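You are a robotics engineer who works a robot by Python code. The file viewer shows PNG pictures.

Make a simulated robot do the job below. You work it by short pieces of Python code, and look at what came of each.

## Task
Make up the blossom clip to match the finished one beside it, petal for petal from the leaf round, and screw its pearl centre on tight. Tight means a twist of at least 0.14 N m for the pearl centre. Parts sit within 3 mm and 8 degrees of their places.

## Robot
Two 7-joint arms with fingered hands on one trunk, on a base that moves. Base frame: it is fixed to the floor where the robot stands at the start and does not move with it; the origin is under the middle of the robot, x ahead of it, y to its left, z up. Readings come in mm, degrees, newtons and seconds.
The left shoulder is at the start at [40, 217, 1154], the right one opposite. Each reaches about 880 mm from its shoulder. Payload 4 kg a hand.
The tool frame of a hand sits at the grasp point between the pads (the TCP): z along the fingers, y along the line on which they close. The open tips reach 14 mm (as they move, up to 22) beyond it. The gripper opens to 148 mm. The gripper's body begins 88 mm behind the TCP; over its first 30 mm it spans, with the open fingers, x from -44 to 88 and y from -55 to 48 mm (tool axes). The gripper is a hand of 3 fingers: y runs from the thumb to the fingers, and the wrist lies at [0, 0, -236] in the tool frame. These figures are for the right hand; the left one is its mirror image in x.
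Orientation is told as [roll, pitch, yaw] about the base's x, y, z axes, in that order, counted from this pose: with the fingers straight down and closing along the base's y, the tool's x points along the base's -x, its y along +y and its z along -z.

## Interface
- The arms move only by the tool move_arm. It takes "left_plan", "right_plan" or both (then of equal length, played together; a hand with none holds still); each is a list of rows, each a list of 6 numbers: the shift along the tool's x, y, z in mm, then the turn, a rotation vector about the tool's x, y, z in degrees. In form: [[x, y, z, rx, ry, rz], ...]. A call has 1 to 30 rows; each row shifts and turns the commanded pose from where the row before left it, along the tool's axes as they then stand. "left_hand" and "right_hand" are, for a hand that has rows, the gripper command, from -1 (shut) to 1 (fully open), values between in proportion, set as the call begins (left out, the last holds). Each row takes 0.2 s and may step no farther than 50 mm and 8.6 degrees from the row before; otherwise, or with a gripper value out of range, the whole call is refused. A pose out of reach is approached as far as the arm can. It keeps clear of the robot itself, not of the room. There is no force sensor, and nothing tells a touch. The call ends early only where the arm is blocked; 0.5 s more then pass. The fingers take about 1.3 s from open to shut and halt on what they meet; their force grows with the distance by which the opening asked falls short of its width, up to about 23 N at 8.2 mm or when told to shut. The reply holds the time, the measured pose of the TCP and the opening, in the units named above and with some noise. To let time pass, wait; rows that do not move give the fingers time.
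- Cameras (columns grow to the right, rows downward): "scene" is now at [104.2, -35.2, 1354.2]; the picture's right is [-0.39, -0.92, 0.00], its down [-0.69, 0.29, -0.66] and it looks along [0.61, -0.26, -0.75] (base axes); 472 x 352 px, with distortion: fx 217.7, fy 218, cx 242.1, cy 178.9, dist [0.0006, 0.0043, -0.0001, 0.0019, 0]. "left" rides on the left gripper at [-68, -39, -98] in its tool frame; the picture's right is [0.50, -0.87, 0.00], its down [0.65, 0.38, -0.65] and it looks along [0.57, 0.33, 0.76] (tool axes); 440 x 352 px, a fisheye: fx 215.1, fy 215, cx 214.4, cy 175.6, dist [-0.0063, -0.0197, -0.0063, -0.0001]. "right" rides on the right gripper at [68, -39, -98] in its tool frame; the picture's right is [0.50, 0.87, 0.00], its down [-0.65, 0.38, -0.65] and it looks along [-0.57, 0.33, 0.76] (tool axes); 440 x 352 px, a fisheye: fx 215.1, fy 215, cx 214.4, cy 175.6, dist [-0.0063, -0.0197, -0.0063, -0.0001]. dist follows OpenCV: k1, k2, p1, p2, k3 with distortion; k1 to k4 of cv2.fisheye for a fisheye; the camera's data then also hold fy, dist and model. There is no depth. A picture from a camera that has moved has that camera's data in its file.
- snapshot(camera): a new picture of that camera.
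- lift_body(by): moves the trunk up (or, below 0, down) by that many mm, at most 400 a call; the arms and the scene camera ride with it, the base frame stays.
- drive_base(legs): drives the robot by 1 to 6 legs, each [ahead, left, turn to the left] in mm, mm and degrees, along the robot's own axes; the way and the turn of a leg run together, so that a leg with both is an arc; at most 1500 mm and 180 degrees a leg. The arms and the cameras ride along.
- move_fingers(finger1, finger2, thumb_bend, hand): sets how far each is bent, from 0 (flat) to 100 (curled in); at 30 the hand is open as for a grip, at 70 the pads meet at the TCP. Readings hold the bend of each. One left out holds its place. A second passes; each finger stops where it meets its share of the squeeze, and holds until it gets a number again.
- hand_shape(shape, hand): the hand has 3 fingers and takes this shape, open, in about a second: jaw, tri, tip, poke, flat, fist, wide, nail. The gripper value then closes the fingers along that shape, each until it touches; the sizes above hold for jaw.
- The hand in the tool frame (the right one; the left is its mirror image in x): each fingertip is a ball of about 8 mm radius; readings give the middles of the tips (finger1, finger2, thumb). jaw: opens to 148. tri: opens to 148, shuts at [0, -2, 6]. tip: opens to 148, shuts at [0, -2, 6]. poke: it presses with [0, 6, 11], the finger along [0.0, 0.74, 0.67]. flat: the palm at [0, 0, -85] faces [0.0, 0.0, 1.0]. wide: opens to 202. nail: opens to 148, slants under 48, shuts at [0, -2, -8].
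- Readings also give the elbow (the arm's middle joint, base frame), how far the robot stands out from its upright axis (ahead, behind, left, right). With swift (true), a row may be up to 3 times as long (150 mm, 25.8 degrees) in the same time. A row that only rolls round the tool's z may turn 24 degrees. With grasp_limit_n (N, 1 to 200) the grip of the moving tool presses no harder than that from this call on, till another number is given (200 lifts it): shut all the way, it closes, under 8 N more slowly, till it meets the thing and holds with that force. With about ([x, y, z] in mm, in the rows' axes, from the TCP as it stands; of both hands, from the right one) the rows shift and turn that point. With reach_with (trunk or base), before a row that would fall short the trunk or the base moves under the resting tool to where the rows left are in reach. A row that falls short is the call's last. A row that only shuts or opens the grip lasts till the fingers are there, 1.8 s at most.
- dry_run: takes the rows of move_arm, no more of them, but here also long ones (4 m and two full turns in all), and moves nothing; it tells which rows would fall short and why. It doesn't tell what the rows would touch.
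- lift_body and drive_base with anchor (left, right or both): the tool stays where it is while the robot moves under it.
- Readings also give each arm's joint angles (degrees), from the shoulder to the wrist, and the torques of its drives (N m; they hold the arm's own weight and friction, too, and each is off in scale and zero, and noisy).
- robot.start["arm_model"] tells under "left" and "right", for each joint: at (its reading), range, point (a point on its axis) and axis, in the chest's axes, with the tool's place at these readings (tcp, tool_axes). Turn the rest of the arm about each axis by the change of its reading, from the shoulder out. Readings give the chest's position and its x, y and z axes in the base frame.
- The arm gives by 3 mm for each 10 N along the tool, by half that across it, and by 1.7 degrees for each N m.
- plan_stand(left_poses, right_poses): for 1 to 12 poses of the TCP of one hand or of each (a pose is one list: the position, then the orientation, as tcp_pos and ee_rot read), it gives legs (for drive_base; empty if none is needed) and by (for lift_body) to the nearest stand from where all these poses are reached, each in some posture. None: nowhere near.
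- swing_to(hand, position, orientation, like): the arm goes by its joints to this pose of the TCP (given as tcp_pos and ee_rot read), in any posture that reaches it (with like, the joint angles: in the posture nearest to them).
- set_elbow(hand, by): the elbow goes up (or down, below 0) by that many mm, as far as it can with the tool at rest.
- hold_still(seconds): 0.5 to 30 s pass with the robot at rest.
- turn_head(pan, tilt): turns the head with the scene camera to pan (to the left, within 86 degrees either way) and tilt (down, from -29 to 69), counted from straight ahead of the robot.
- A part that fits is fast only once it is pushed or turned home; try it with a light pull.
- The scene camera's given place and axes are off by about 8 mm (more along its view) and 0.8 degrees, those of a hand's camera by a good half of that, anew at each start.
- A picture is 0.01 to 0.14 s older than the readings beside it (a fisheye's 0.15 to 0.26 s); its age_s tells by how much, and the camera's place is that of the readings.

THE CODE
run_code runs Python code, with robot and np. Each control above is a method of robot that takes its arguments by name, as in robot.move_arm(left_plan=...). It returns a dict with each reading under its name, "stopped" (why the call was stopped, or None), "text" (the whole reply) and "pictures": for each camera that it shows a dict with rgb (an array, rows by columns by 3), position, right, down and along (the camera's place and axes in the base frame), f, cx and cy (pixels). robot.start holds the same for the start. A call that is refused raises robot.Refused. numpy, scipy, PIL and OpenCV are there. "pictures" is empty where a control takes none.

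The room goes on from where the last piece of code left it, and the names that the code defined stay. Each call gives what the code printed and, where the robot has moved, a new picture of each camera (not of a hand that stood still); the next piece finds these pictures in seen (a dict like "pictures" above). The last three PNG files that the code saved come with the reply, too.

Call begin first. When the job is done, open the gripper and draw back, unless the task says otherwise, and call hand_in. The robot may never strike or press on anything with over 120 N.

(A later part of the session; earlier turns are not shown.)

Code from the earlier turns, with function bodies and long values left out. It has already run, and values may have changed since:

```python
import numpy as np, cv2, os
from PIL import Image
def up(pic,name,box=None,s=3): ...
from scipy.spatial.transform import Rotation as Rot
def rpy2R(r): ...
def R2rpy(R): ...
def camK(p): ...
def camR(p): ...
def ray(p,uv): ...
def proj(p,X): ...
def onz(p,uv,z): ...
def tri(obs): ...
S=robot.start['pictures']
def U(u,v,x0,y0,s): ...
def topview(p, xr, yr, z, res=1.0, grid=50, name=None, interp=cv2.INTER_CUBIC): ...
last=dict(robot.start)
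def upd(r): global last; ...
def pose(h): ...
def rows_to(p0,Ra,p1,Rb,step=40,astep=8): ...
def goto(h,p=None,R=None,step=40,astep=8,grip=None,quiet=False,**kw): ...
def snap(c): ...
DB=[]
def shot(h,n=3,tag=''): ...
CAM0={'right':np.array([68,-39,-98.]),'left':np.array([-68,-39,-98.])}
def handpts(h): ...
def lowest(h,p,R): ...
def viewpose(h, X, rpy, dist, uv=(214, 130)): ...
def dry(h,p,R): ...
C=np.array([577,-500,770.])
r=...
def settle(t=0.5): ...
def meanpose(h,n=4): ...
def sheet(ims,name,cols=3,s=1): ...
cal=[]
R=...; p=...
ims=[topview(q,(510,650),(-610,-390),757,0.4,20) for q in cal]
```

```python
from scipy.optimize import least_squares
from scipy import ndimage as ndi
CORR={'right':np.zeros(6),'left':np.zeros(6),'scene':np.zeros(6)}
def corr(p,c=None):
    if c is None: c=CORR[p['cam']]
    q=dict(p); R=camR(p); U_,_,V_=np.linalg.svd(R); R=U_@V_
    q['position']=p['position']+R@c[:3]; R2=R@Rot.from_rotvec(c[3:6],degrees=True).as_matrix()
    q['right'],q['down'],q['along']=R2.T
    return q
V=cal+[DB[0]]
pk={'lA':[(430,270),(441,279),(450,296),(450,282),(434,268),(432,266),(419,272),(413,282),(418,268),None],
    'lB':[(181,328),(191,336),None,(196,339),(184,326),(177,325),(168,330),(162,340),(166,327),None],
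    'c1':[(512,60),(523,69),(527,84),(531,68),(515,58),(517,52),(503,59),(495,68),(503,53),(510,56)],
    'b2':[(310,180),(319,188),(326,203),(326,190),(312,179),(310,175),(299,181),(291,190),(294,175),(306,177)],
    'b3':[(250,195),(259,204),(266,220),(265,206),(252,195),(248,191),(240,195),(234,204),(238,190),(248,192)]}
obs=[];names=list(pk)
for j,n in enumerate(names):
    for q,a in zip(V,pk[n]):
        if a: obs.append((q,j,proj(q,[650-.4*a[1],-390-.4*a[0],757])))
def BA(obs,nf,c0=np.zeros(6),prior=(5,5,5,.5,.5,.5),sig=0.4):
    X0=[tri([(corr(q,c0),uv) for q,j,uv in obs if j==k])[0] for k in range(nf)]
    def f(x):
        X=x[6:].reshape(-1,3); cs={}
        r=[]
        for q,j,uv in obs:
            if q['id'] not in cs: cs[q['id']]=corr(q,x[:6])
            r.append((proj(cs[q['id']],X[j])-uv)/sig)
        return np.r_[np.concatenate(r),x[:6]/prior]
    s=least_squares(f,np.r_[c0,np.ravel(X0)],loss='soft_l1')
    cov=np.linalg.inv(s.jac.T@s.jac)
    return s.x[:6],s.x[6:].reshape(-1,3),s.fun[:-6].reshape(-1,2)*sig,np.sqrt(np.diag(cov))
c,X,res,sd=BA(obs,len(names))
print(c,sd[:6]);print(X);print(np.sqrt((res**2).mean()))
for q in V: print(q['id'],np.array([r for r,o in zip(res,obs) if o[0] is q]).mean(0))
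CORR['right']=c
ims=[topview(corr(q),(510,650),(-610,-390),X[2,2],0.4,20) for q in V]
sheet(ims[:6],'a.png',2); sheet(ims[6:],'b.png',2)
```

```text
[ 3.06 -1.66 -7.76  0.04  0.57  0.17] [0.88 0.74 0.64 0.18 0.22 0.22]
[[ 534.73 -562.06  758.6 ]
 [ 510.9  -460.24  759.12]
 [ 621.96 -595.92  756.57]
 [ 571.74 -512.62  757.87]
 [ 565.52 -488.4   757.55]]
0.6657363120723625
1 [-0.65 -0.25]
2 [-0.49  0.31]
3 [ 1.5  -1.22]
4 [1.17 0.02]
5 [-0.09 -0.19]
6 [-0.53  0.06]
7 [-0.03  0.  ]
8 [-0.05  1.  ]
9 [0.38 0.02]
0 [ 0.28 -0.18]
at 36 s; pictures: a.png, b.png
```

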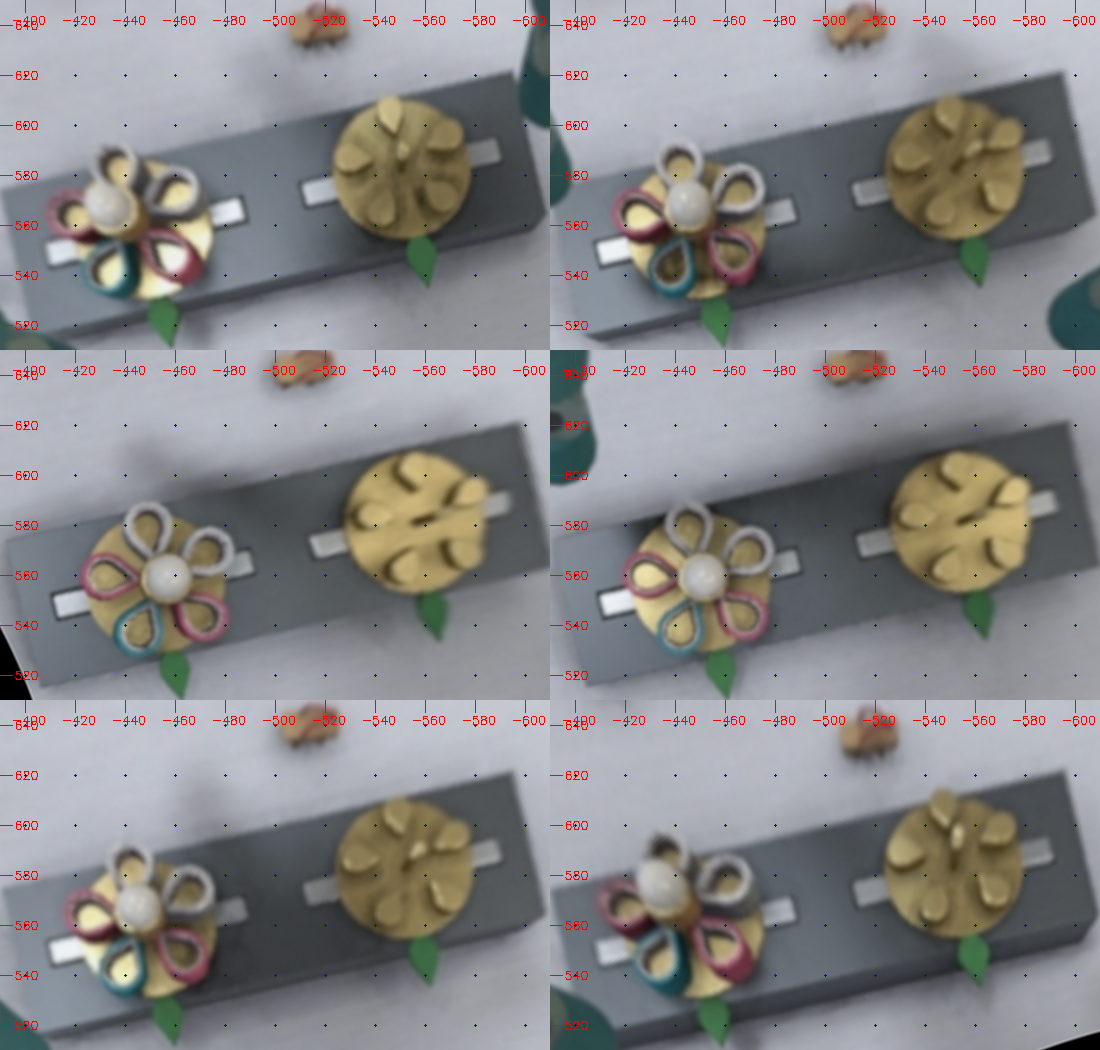

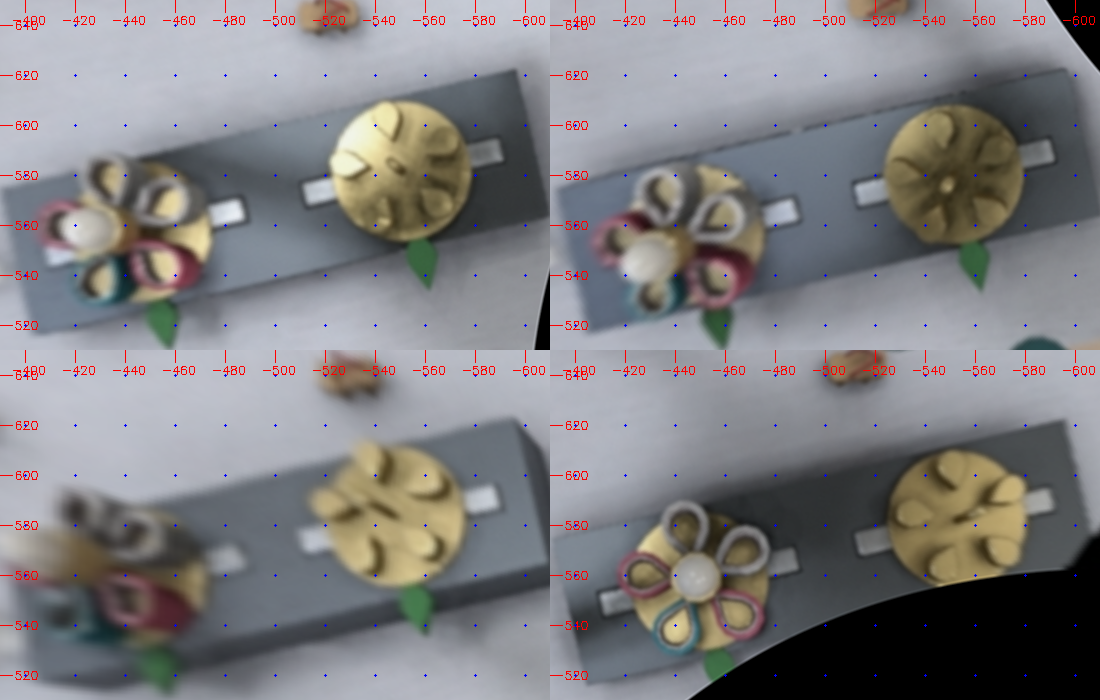

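```python
goto('right',[560,-500,900],[0,0,0])
goto('right',[620,-300,880],[0,-15,0])
A=shot('right',3); 
goto('right',[760,-300,900],[0,-30,0])
B=shot('right',3)
topview(corr(B),(650,1250),(-600,100),738,0.6,50,'a.png');
up(B,'b.png',(60,40,380,260),4)
for tgt in [(894,-274),(1085,-185),(940,-20),(1140,-322)]:
    for h in ['left','right']:
        r=robot.plan_stand(**{h+'_poses':[[tgt[0],tgt[1],745,0,0,0]]}); print(tgt,h,r['text'])
```

```text
right [559.2, -499.4, 899.8] [0.1, 0.2, -0.3] w 147.9 t 37.8
right [621.0, -300.8, 878.9] [0.1, -14.9, 0.1] w 147.9 t 40.3
right [759.5, -299.4, 900.3] [-0.2, -30.1, -0.2] w 147.9 t 42.4
(894, -274) left legs: [[225.0, -450.0, 0.0], [0.0, 0.0, -60.0]]
by: 0.0
(894, -274) right legs: [[150.0, -300.0, 0.0], [0.0, 0.0, 60.0]]
by: -100.0
(1085, -185) left legs: None
by: None
(1085, -185) right legs: None
by: None
(940, -20) left legs: [[225.0, -375.0, 0.0], [0.0, 0.0, -60.0]]
by: -300.0
(940, -20) right legs: None
by: None
(1140, -322) left legs: None
by: None
(1140, -322) right legs: None
by: None
at 42 s; pictures: scene, right, a.png, b.png
```

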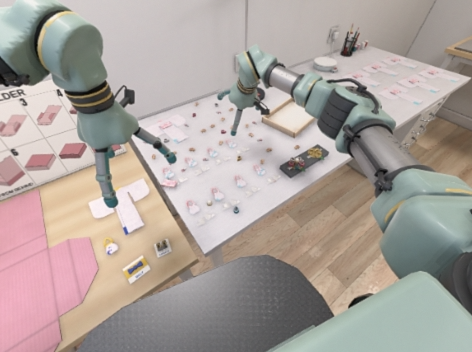

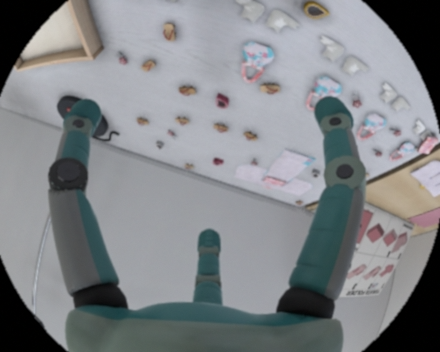

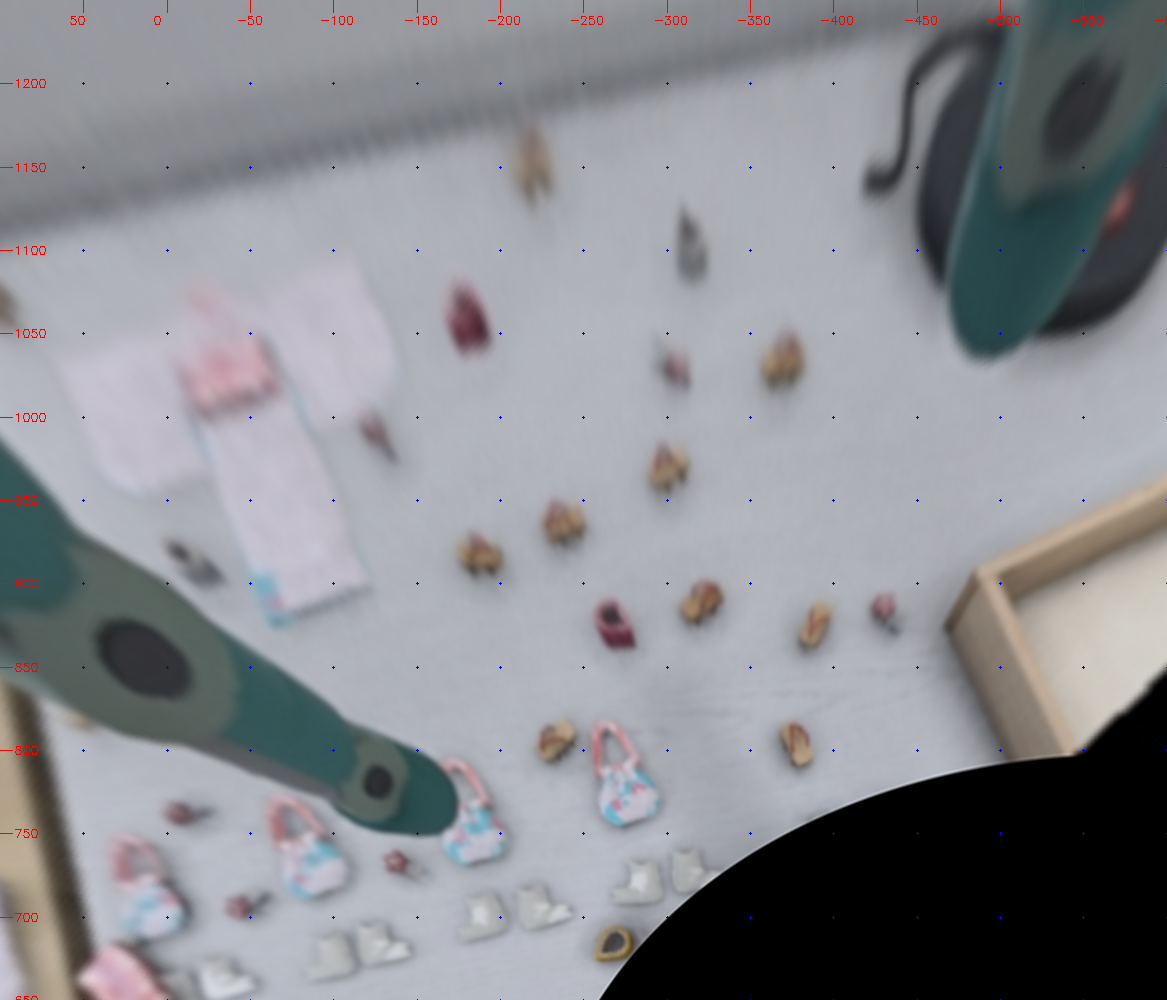

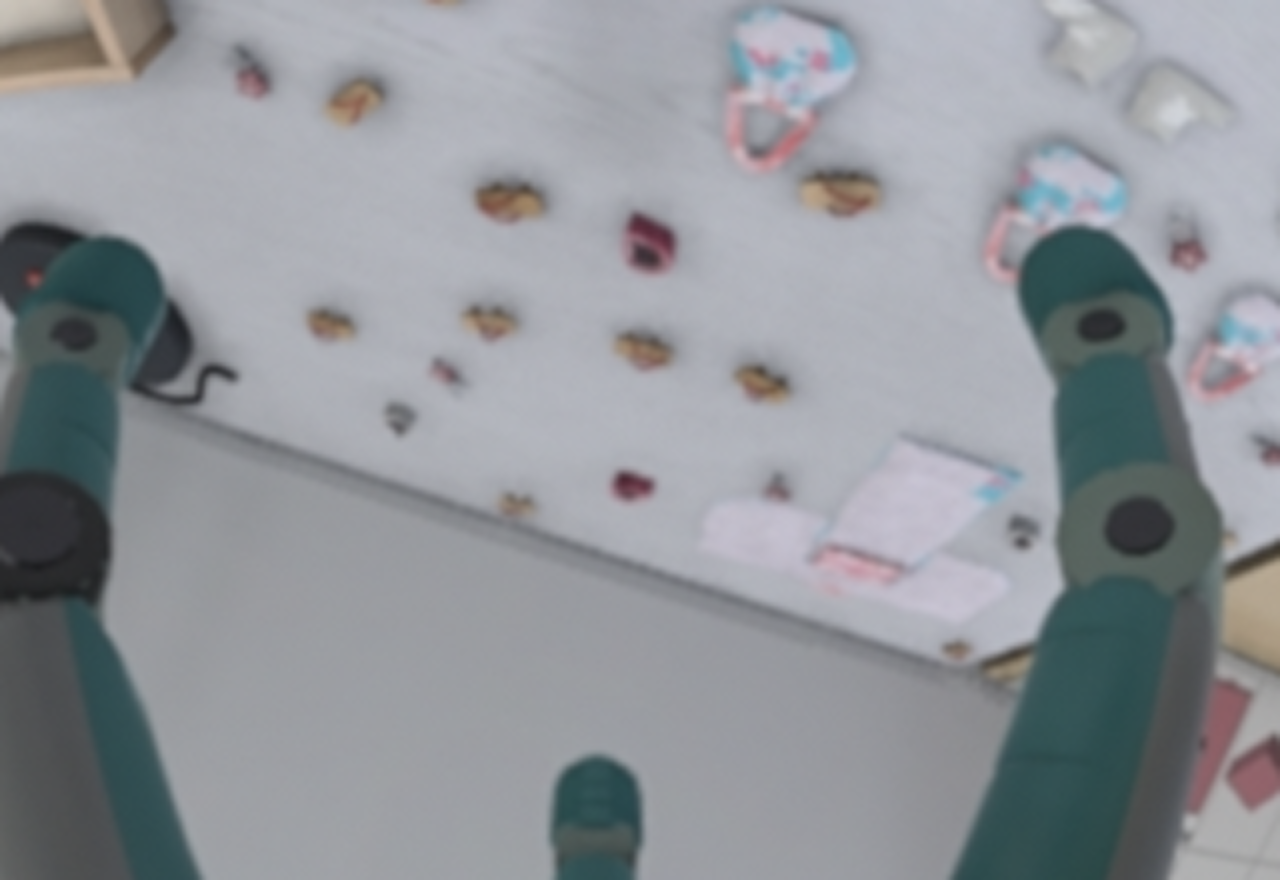

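```python
goto('right',[400,-330,1000],[0,0,0])
ims=[]
for pan,tilt in [(-55,40),(-30,69),(20,69),(-80,60)]:
    upd(robot.turn_head(pan=pan,tilt=tilt)); q=shot('scene',2); ims.append(q)
sheet([q['rgb'] for q in ims],'a.png',2,1.5)
topview(ims[0],(400,1500),(-1700,-300),735,1.2,100,'b.png');
print(last['stands out'])
```

```text
right [399.1, -330.5, 998.4] [0.1, 0.1, 0.4] w 147.9 t 45.0
[585.0, 276.0, 374.0, 608.0]
at 51 s; pictures: scene, right, a.png, b.png
```

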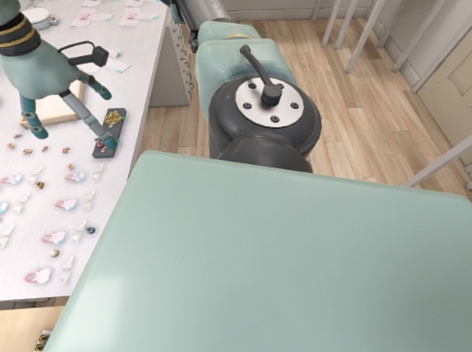

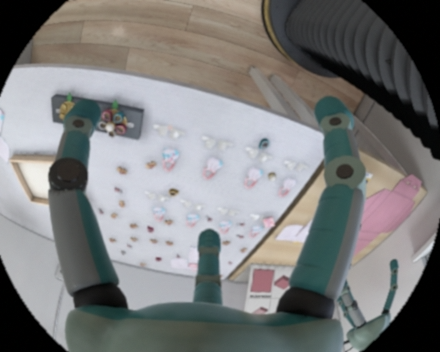

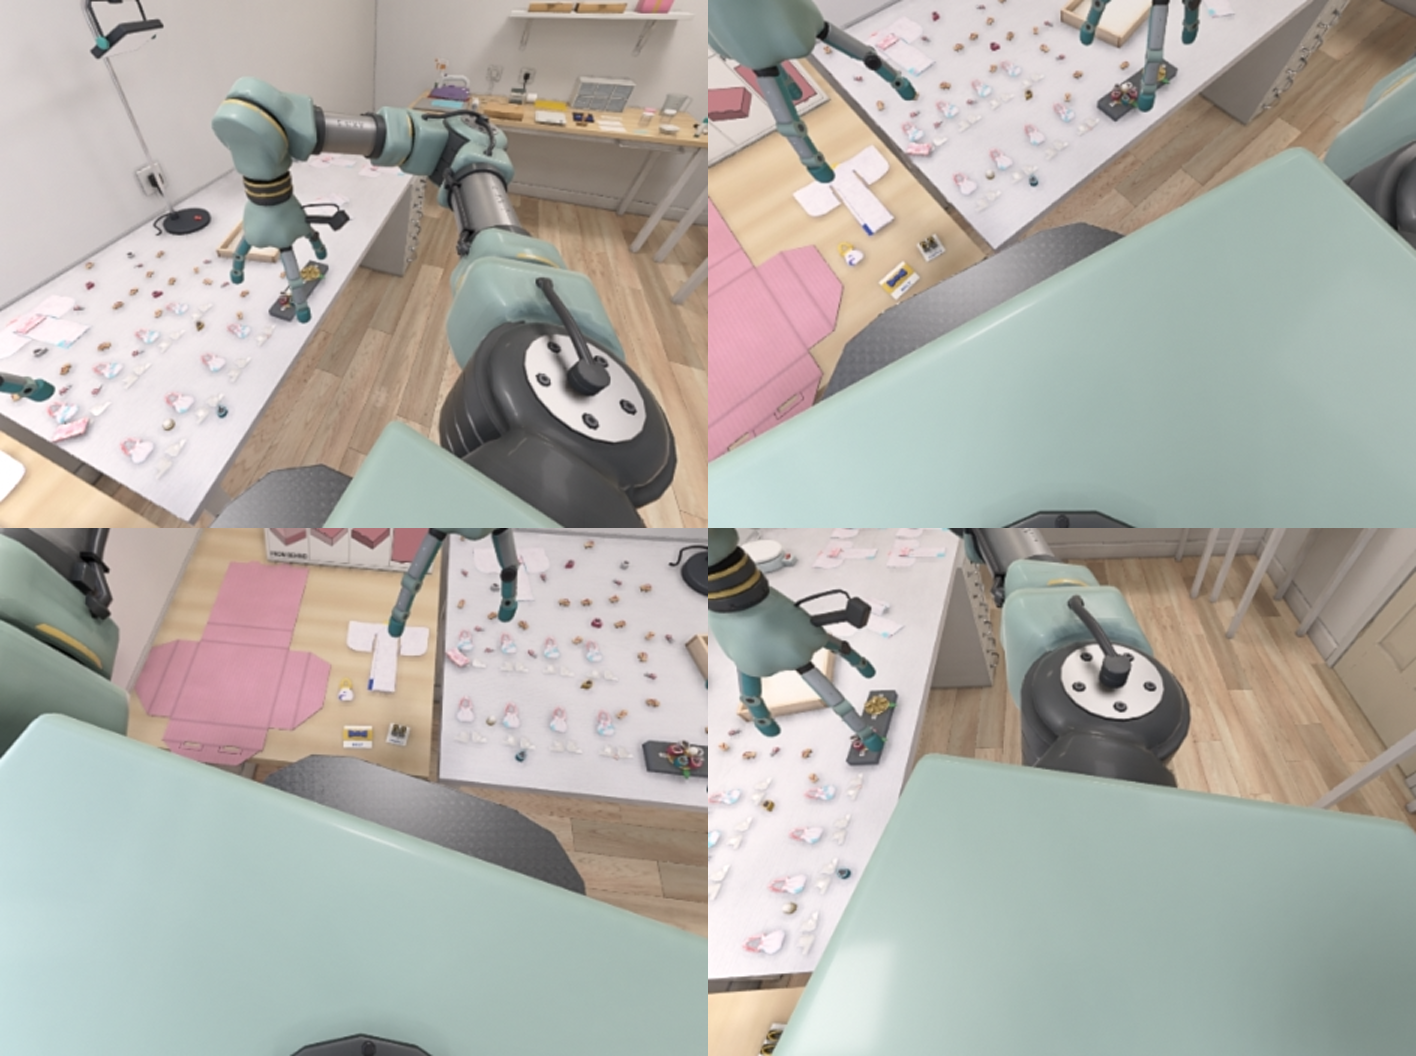

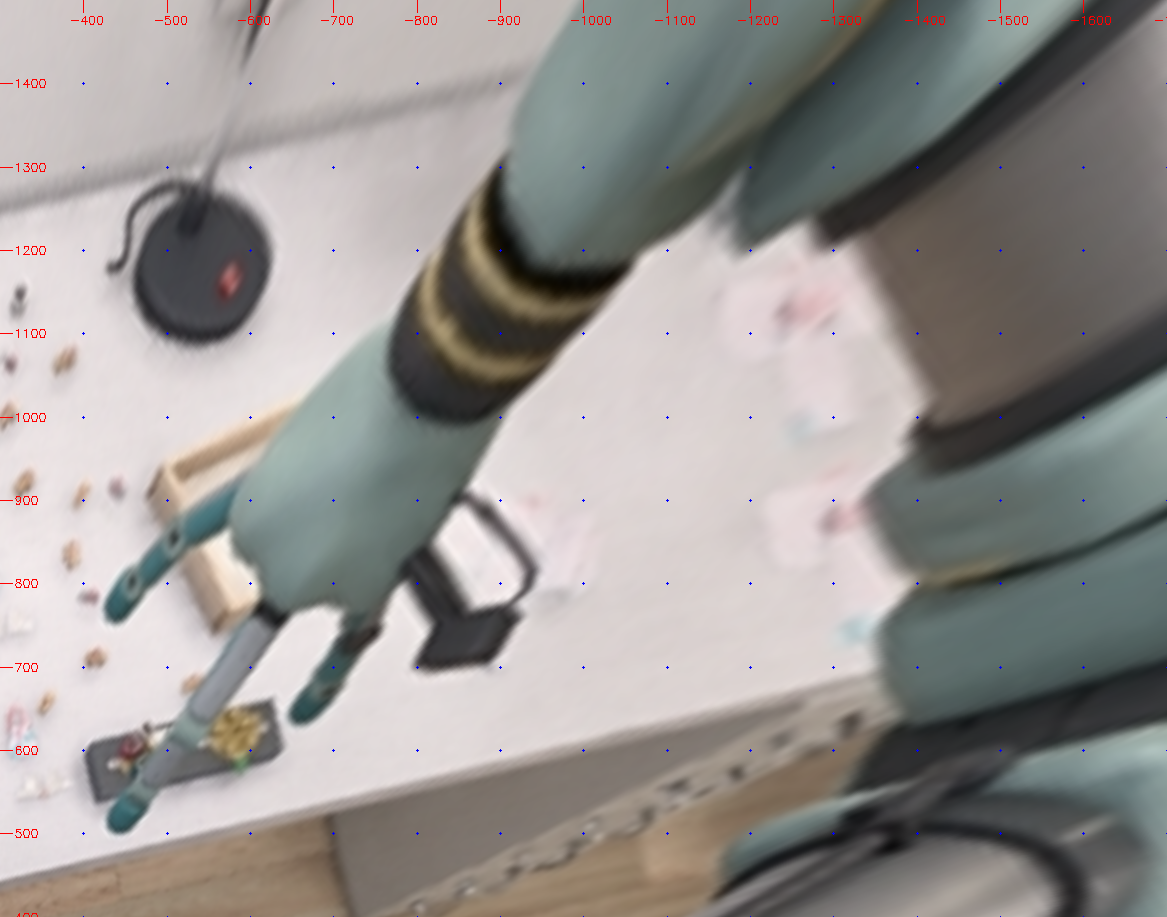

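```python
upd(robot.turn_head(pan=-23,tilt=48))
goto('right',[480,-450,980],[0,0,95])
Q=shot('right',2)
def pano(p,az,el,fov,size=700):
    a=np.radians(az);e=np.radians(el)
    f=np.array([np.cos(a)*np.cos(e),np.sin(a)*np.cos(e),np.sin(e)]); r=np.array([np.sin(a),-np.cos(a),0]); d=np.cross(f,r)
    t=np.tan(np.radians(fov/2)); u=np.linspace(-t,t,size); Uu,Vv=np.meshgrid(u,u)
    D=f+Uu[...,None]*r+Vv[...,None]*d
    uv=proj(p,p['position']+D*1000).astype(np.float32)
    return cv2.remap(np.ascontiguousarray(p['rgb']),uv[...,0],uv[...,1],cv2.INTER_CUBIC)
def draw(p,curves,s=3,box=None,cols=None,th=1):
    im=p['rgb']; x0=y0=0
    if box is not None: x0,y0,x1,y1=box; im=im[y0:y1,x0:x1]
    im=cv2.resize(np.ascontiguousarray(im),None,fx=s,fy=s,interpolation=cv2.INTER_CUBIC)
    for k,c in enumerate(curves):
        uv=(proj(p,np.array(c,float).reshape(-1,3))-[x0,y0]+.5)*s-.5
        col=(cols[k%len(cols)] if cols else (255,0,0))
        if len(uv)==1: cv2.circle(im,tuple(np.round(uv[0]*16).astype(int)),32,col,-1,cv2.LINE_AA,4)
        else: cv2.polylines(im,[np.round(uv*16).astype(np.int32)],False,col,th,cv2.LINE_AA,4)
    return im
def circ(c,r,n=48):
    t=np.linspace(0,2*np.pi,n); return np.array(c,float)+r*np.c_[np.cos(t),np.sin(t),0*t]
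cs=[circ((0,0,z),r) for z,r in [(0,276),(200,276),(733,150),(733,200)]]
sheet([draw(corr(q),cs,2,cols=[(255,0,0),(255,255,0),(0,255,0),(0,255,255)]) for q in [Q,DB[9],DB[8],dict(S['left'],cam='left')]],'a.png',2)
print(last['stands out'])
```

```text
right [478.5, -451.1, 981.7] [-0.2, -0.1, 95.1] w 147.9 t 56.0
[585.0, 276.0, 374.0, 607.0]
at 56 s; pictures: scene, right, a.png
```

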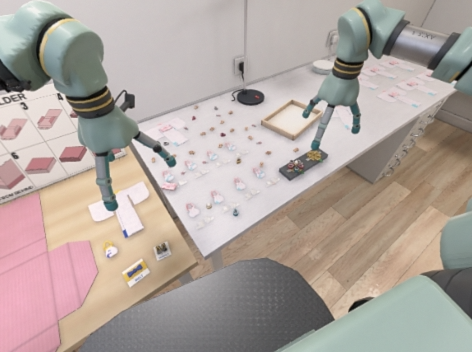

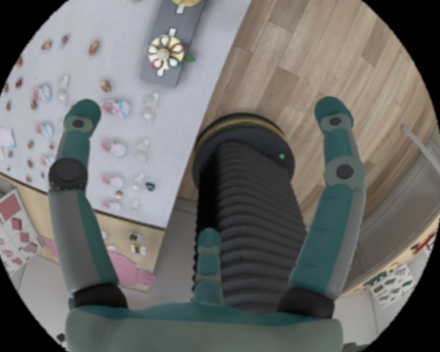

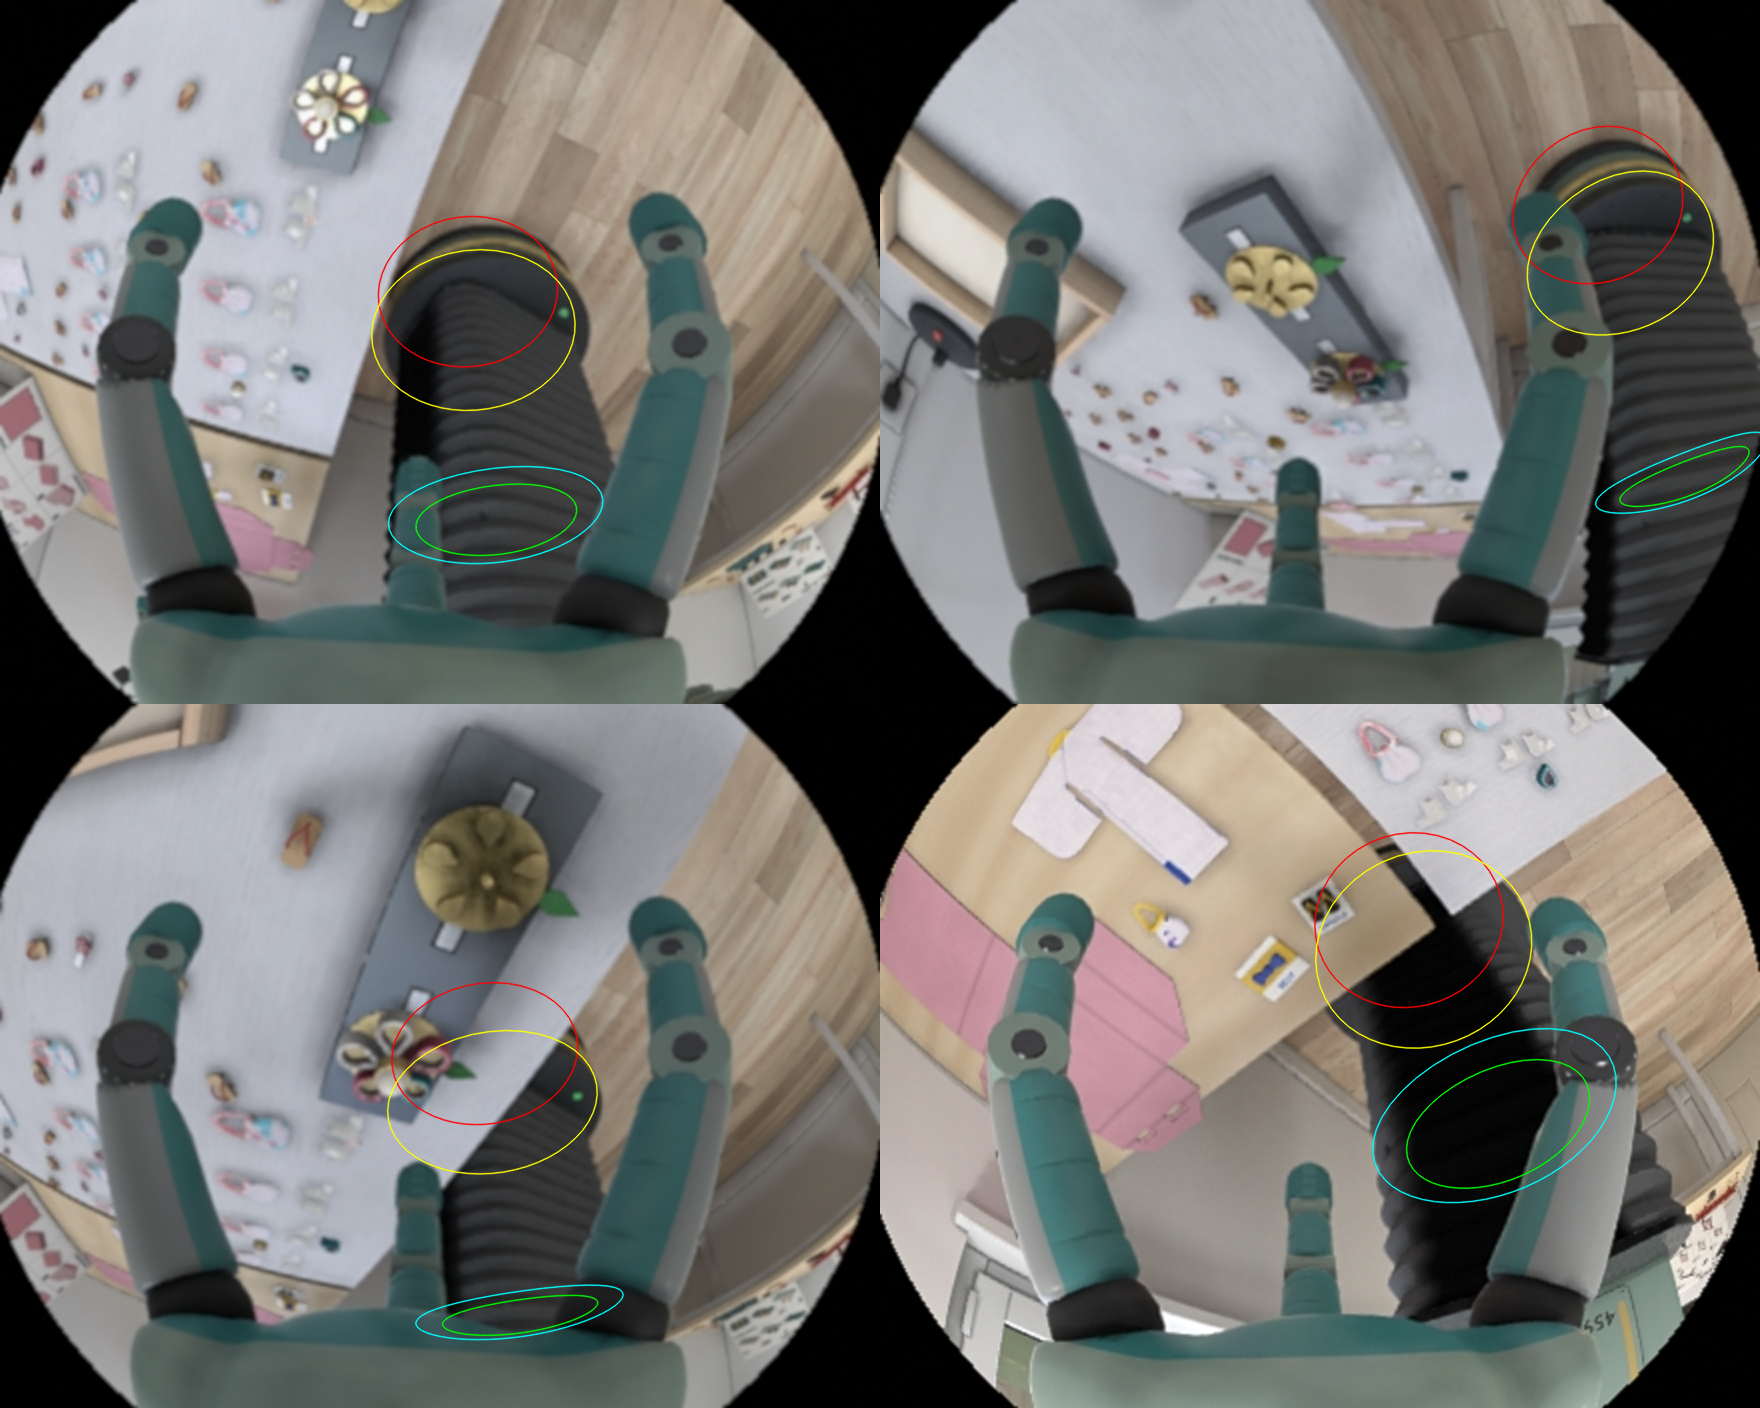

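```python
goto('right',[400,-350,1000],[0,0,0])
def grip(h,v,n=1,**kw):
    r=upd(robot.move_arm(**{h+'_plan':[[0]*6]*n,h+'_hand':float(v)},**kw))
    return r
ims=[]
for sh in ['nail','tip','tri']:
    upd(robot.hand_shape(shape=sh,hand='left'))
    print(sh,last['left_gripper_width'],last['left_fingertips'],last['left_bend'])
    for v in [-0.6,-0.76,-1]:
        grip('left',v); settle(0.5)
        print('  ',v,last['left_gripper_width'],last['left_fingertips'],last['left_bend'])
        if v!=-0.6: ims.append(shot('left',1)['rgb'])
sheet(ims,'a.png',2,1.5)
```

```text
right [401.1, -350.2, 999.7] [-0.4, 0.1, -0.2] w 147.9 t 59.1
nail 148.1 [[-72.2, 40.6, 6.2], [71.3, 41.3, 5.1], [-1.0, -82.2, 6.2]] [30.0, 30.0, 30.0]
   -0.6 29.0 [[-18.2, 11.2, -7.5], [19.7, 11.1, -8.2], [0.6, -21.9, -7.7]] [67.0, 67.0, 56.0]
   -0.76 17.8 [[-14.8, 8.1, -8.2], [15.0, 7.5, -8.0], [0.3, -17.1, -8.2]] [71.0, 71.0, 59.0]
   -1 0.4 [[-5.4, 4.0, -7.2], [5.5, 4.2, -8.5], [1.0, -4.7, -8.1]] [75.0, 75.0, 83.0]
tip 138.4 [[-63.9, 36.6, 7.4], [64.1, 37.1, 8.0], [-0.2, -75.7, 7.7]] [34.0, 34.0, 33.0]
   -0.6 30.1 [[-19.2, 11.4, 5.2], [18.7, 11.0, 6.2], [0.1, -22.9, 5.8]] [63.0, 62.0, 62.0]
   -0.76 17.6 [[-14.7, 7.5, 6.0], [14.0, 8.1, 6.3], [-0.1, -17.0, 6.8]] [65.0, 65.0, 65.0]
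   -1 0.1 [[-4.5, 2.8, 6.1], [5.1, 2.5, 6.2], [-0.4, -4.9, 5.8]] [71.0, 71.0, 70.0]
tri 138.9 [[-68.0, 38.8, 7.3], [66.7, 38.6, 8.2], [-0.2, -77.4, 7.3]] [32.0, 32.0, 32.0]
   -0.6 29.8 [[-19.8, 10.8, 6.7], [18.9, 11.7, 5.6], [-0.3, -23.1, 5.5]] [62.0, 62.0, 62.0]
   -0.76 17.8 [[-14.0, 7.5, 6.1], [14.2, 9.0, 6.0], [-0.4, -16.3, 4.5]] [66.0, 65.0, 65.0]
   -1 0.1 [[-5.1, 3.1, 5.3], [5.4, 2.7, 5.8], [-0.2, -5.7, 6.2]] [71.0, 71.0, 70.0]
at 83 s; pictures: scene, right, left, a.png
```

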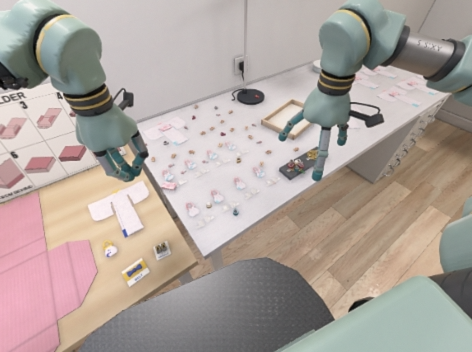

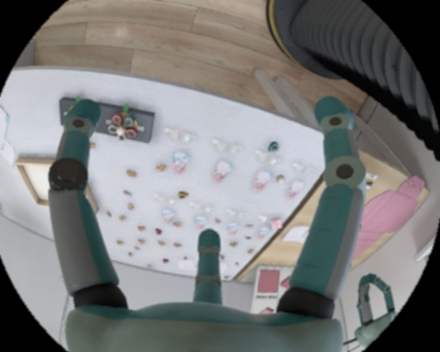

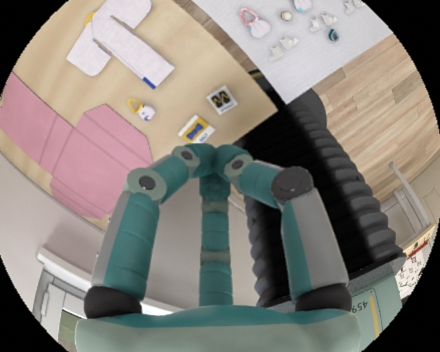

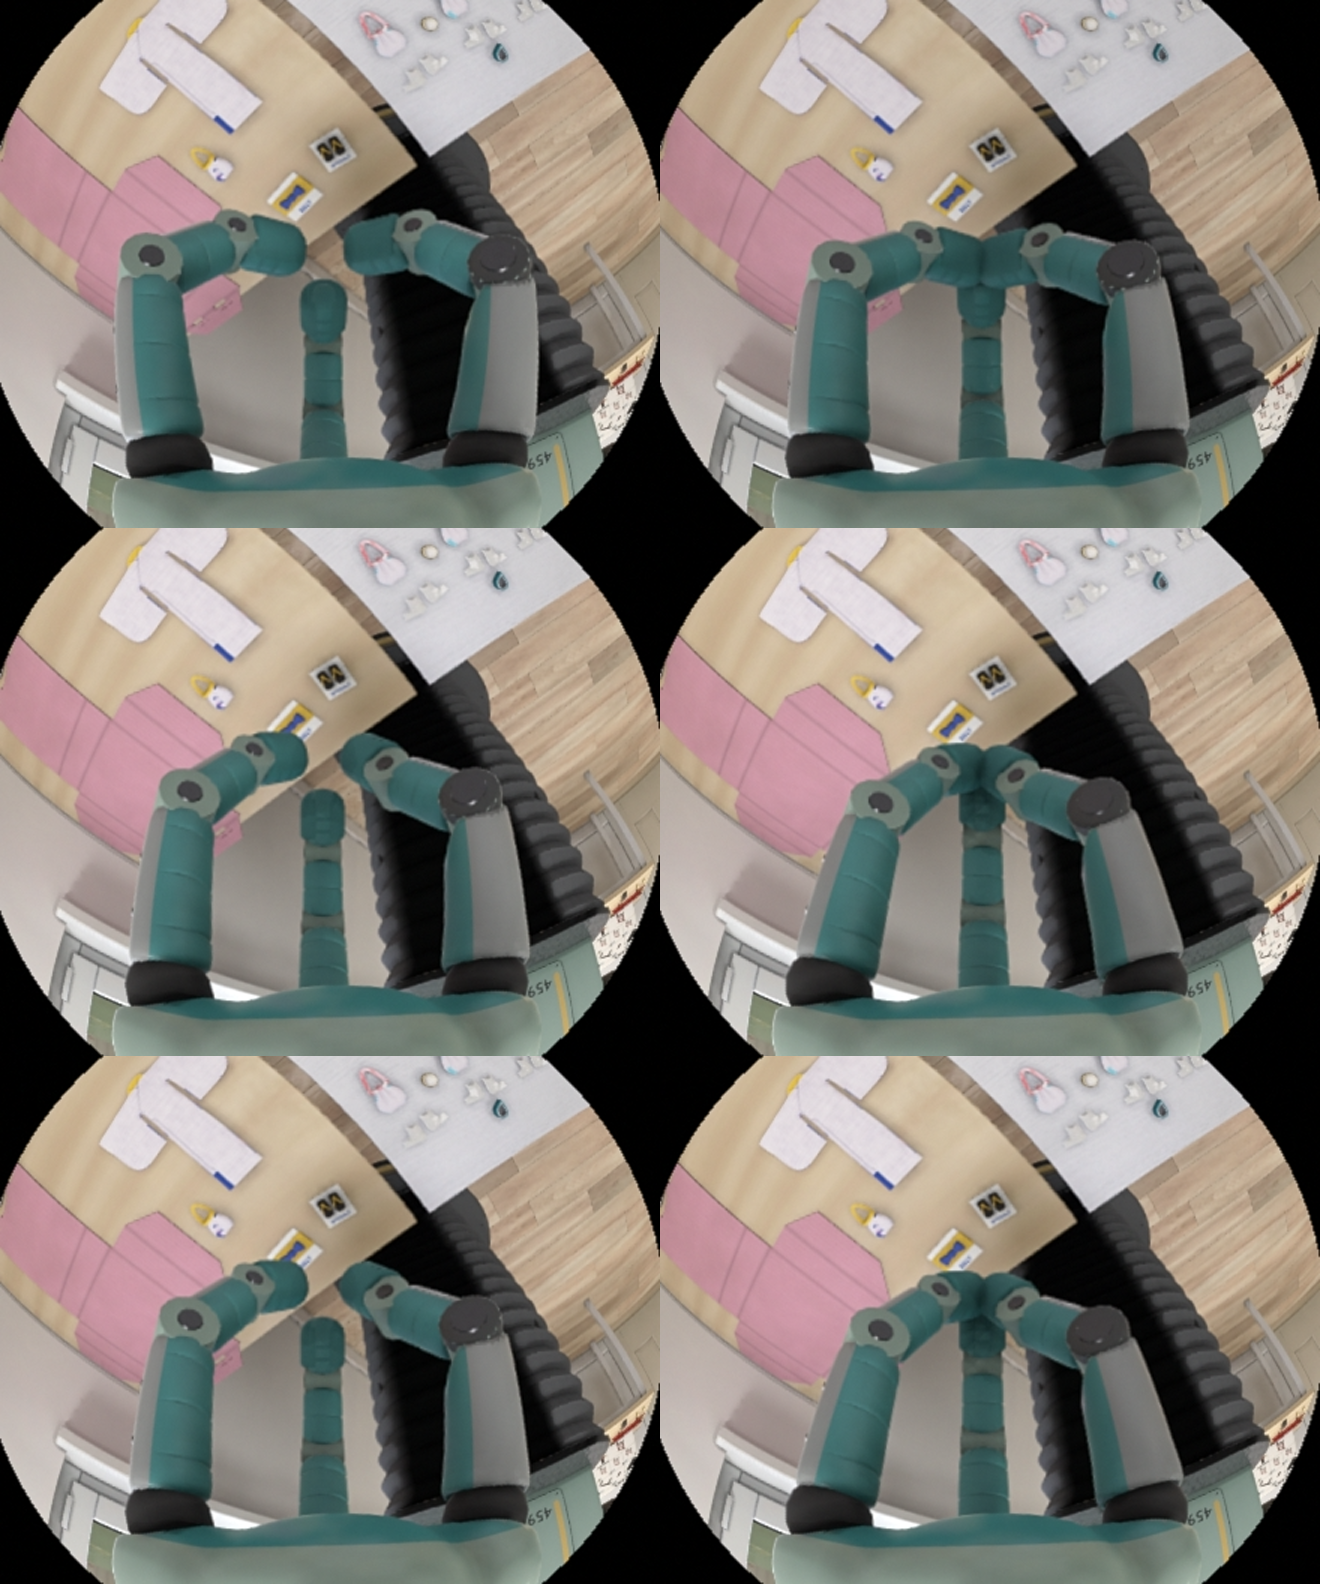

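```python
sc=[q for q in DB if q['cam']=='scene']
print([q['id'] for q in sc])
q=sc[3]
for uv in [(328,41),(349,72),(411,185),(190,106)]: print(uv,onz(q,uv,0))
q0=sc[0]
print('cab',onz(q0,(268,183),0), 'lamp head ray',ray(q0,(85,25)),q0['position'],ray(q0,(65,22)),ray(q0,(105,8)))
cq=corr(Q)
print('edge',onz(cq,(250,2),733),onz(cq,(166,228),733),onz(cq,(205,110),733))
print('leg',onz(cq,(403,127),0))
a=topview(cq,(-1200,800),(-1500,800),0,3,200)
b=topview(corr(DB[-1] if False else sc[3]),(-1200,800),(-2000,300),0,3,200)
sheet([a,b],'a.png',2)
r=robot.snapshot(camera='right'); q=r['pictures']['right']; q['cam']='right'
print('table leg',onz(corr(q),(257,70),0),onz(corr(q),(273,72),0))
```

```text
[12, 13, 14, 15]
(328, 41) [ -464.82 -2732.76     0.  ]
(349, 72) [ -658.18 -2207.78     0.  ]
(411, 185) [-997.6  -987.45    0.  ]
(190, 106) [  743.02 -1473.89     0.  ]
cab [  761.59 -1491.2      0.  ] lamp head ray [ 0.91 -0.41 -0.08] [  79.2  -78.  1364.3] [ 0.93 -0.37 -0.07] [ 0.88 -0.48 -0.04]
edge [ 502.86 -587.28  733.  ] [346.15 -32.68 733.  ] [ 448.81 -389.65  733.  ]
leg [-925.92 -996.37    0.  ]
table leg [416.54 -78.15   0.  ] [377.17  -1.69   0.  ]
at 83 s; pictures: a.png
```

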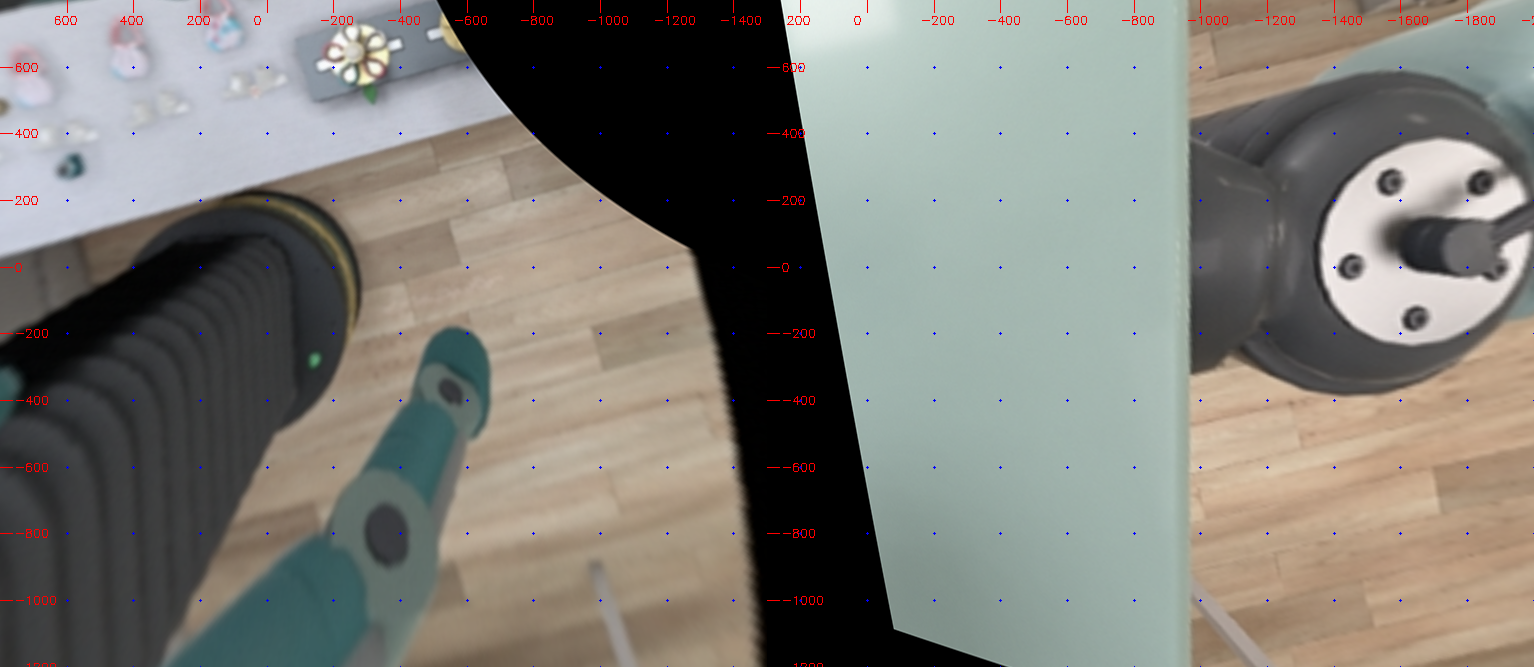

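```python
NV=np.array([np.cos(np.radians(15.8)),np.sin(np.radians(15.8))]); TV=np.array([NV[1],-NV[0]])
def nt(n,t): return n*NV+t*TV
def drive_to(xy,heading=None,**kw):
    x,y,hd=last['robot x, y, heading']; a=np.radians(hd)
    d=np.array(xy)-[x,y]; legs=[[float(d@[np.cos(a),np.sin(a)]),float(d@[-np.sin(a),np.cos(a)]),0.]]
    if heading is not None: legs.append([0,0,float(heading-hd)])
    legs=[l for l in legs if np.abs(l).max()>0.3]
    r=upd(robot.drive_base(legs=legs,**kw)); x,y,hd=last['robot x, y, heading']
    print('base',x,y,hd,'n,t',NV@[x,y],TV@[x,y]); return r
grip('left',1)
r=drive_to(nt(40,470),-74.2)
print(r['text'])
upd(robot.turn_head(pan=60,tilt=45));
```

```text
base 170.3 -440.2 -74.2 n,t 44.0079595507765 469.9376868226012
clock: 90.7
left_tcp_pos: [353.3, -895.3, 1007.7]
left_ee_rot: [0.1, 0.1, -74.2]
left_gripper_width: 146.4
left_shape: tri
left_bend: [30.0, 30.0, 31.0]
left_fingertips: [[-70.1, 40.2, 6.5], [71.5, 41.2, 6.0], [-0.5, -82.5, 5.6]]
left_joint angles: [104.2, 20.4, -92.9, 95.4, -112.6, 110.7, -51.1]
left_joint torques: [14.52, -2.17, 9.39, -4.45, -0.03, 0.08, -0.14]
left_elbow: [577.7, -720.1, 1236.1]
right_tcp_pos: [-60.1, -921.1, 1000.3]
right_ee_rot: [-0.2, 0.2, -74.5]
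right_gripper_width: 147.9
right_shape: jaw
right_bend: [30.0, 30.0, 30.0]
right_fingertips: [[70.7, 41.1, 6.2], [-71.1, 40.7, 5.9], [0.3, -81.6, 6.2]]
right_joint angles: [99.0, 67.3, -83.9, 117.9, -124.9, 126.3, 97.3]
right_joint torques: [13.23, -1.98, 5.29, -0.24, 0.13, -0.08, -0.08]
right_elbow: [-292.2, -785.7, 1181.9]
trunk travel left (down, up): [-321.0, 184.0]
robot x, y, heading: [170.3, -440.2, -74.2]
stands out: [584.0, 276.0, 375.0, 613.0]
chest position: [168.2, -444.2, 1150.3]
chest axes: [[0.2714, -0.9624, -0.0044], [0.9625, 0.2714, 0.0011], [0.0001, -0.0045, 1.0]]
head pan, tilt: [-23.1, 48.0]
at 93 s; pictures: scene, right, left
```

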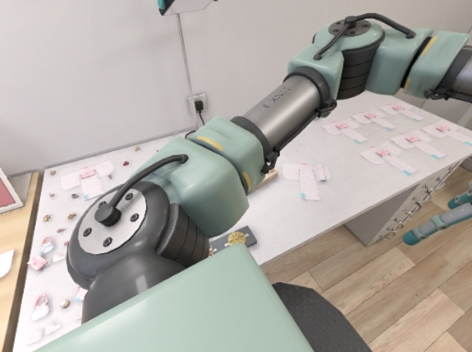

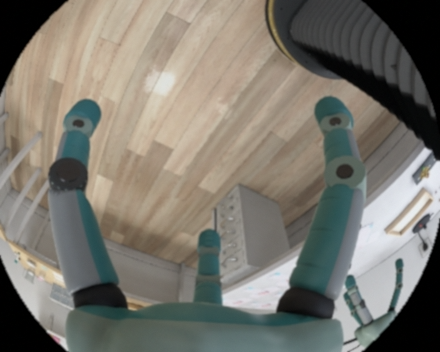

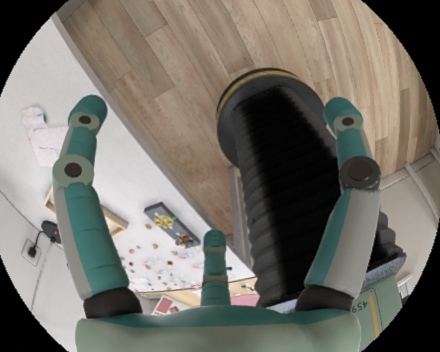

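```python
goto('left',np.r_[nt(270,1000),950],[0,0,-74.2])
Q=shot('left',2)
def L3(n,t,z): return np.r_[nt(n,t),z]
def seg(a,b,n=20): return np.linspace(a,b,n)
cs=[seg(L3(328,150,737),L3(328,900,737))]+[seg(L3(44+w,470+150,200),L3(44+w,470+150,1000)) for w in (130,150,170,190)]
Image.fromarray(draw(Q,cs,3,cols=[(255,0,0),(255,255,0),(0,255,0),(0,255,255),(255,0,255)])).save('a.png')
```

```text
left [532.6, -889.0, 949.6] [0.1, 0.1, -74.2] w 146.4 t 94.9
at 95 s; pictures: scene, left, a.png
```

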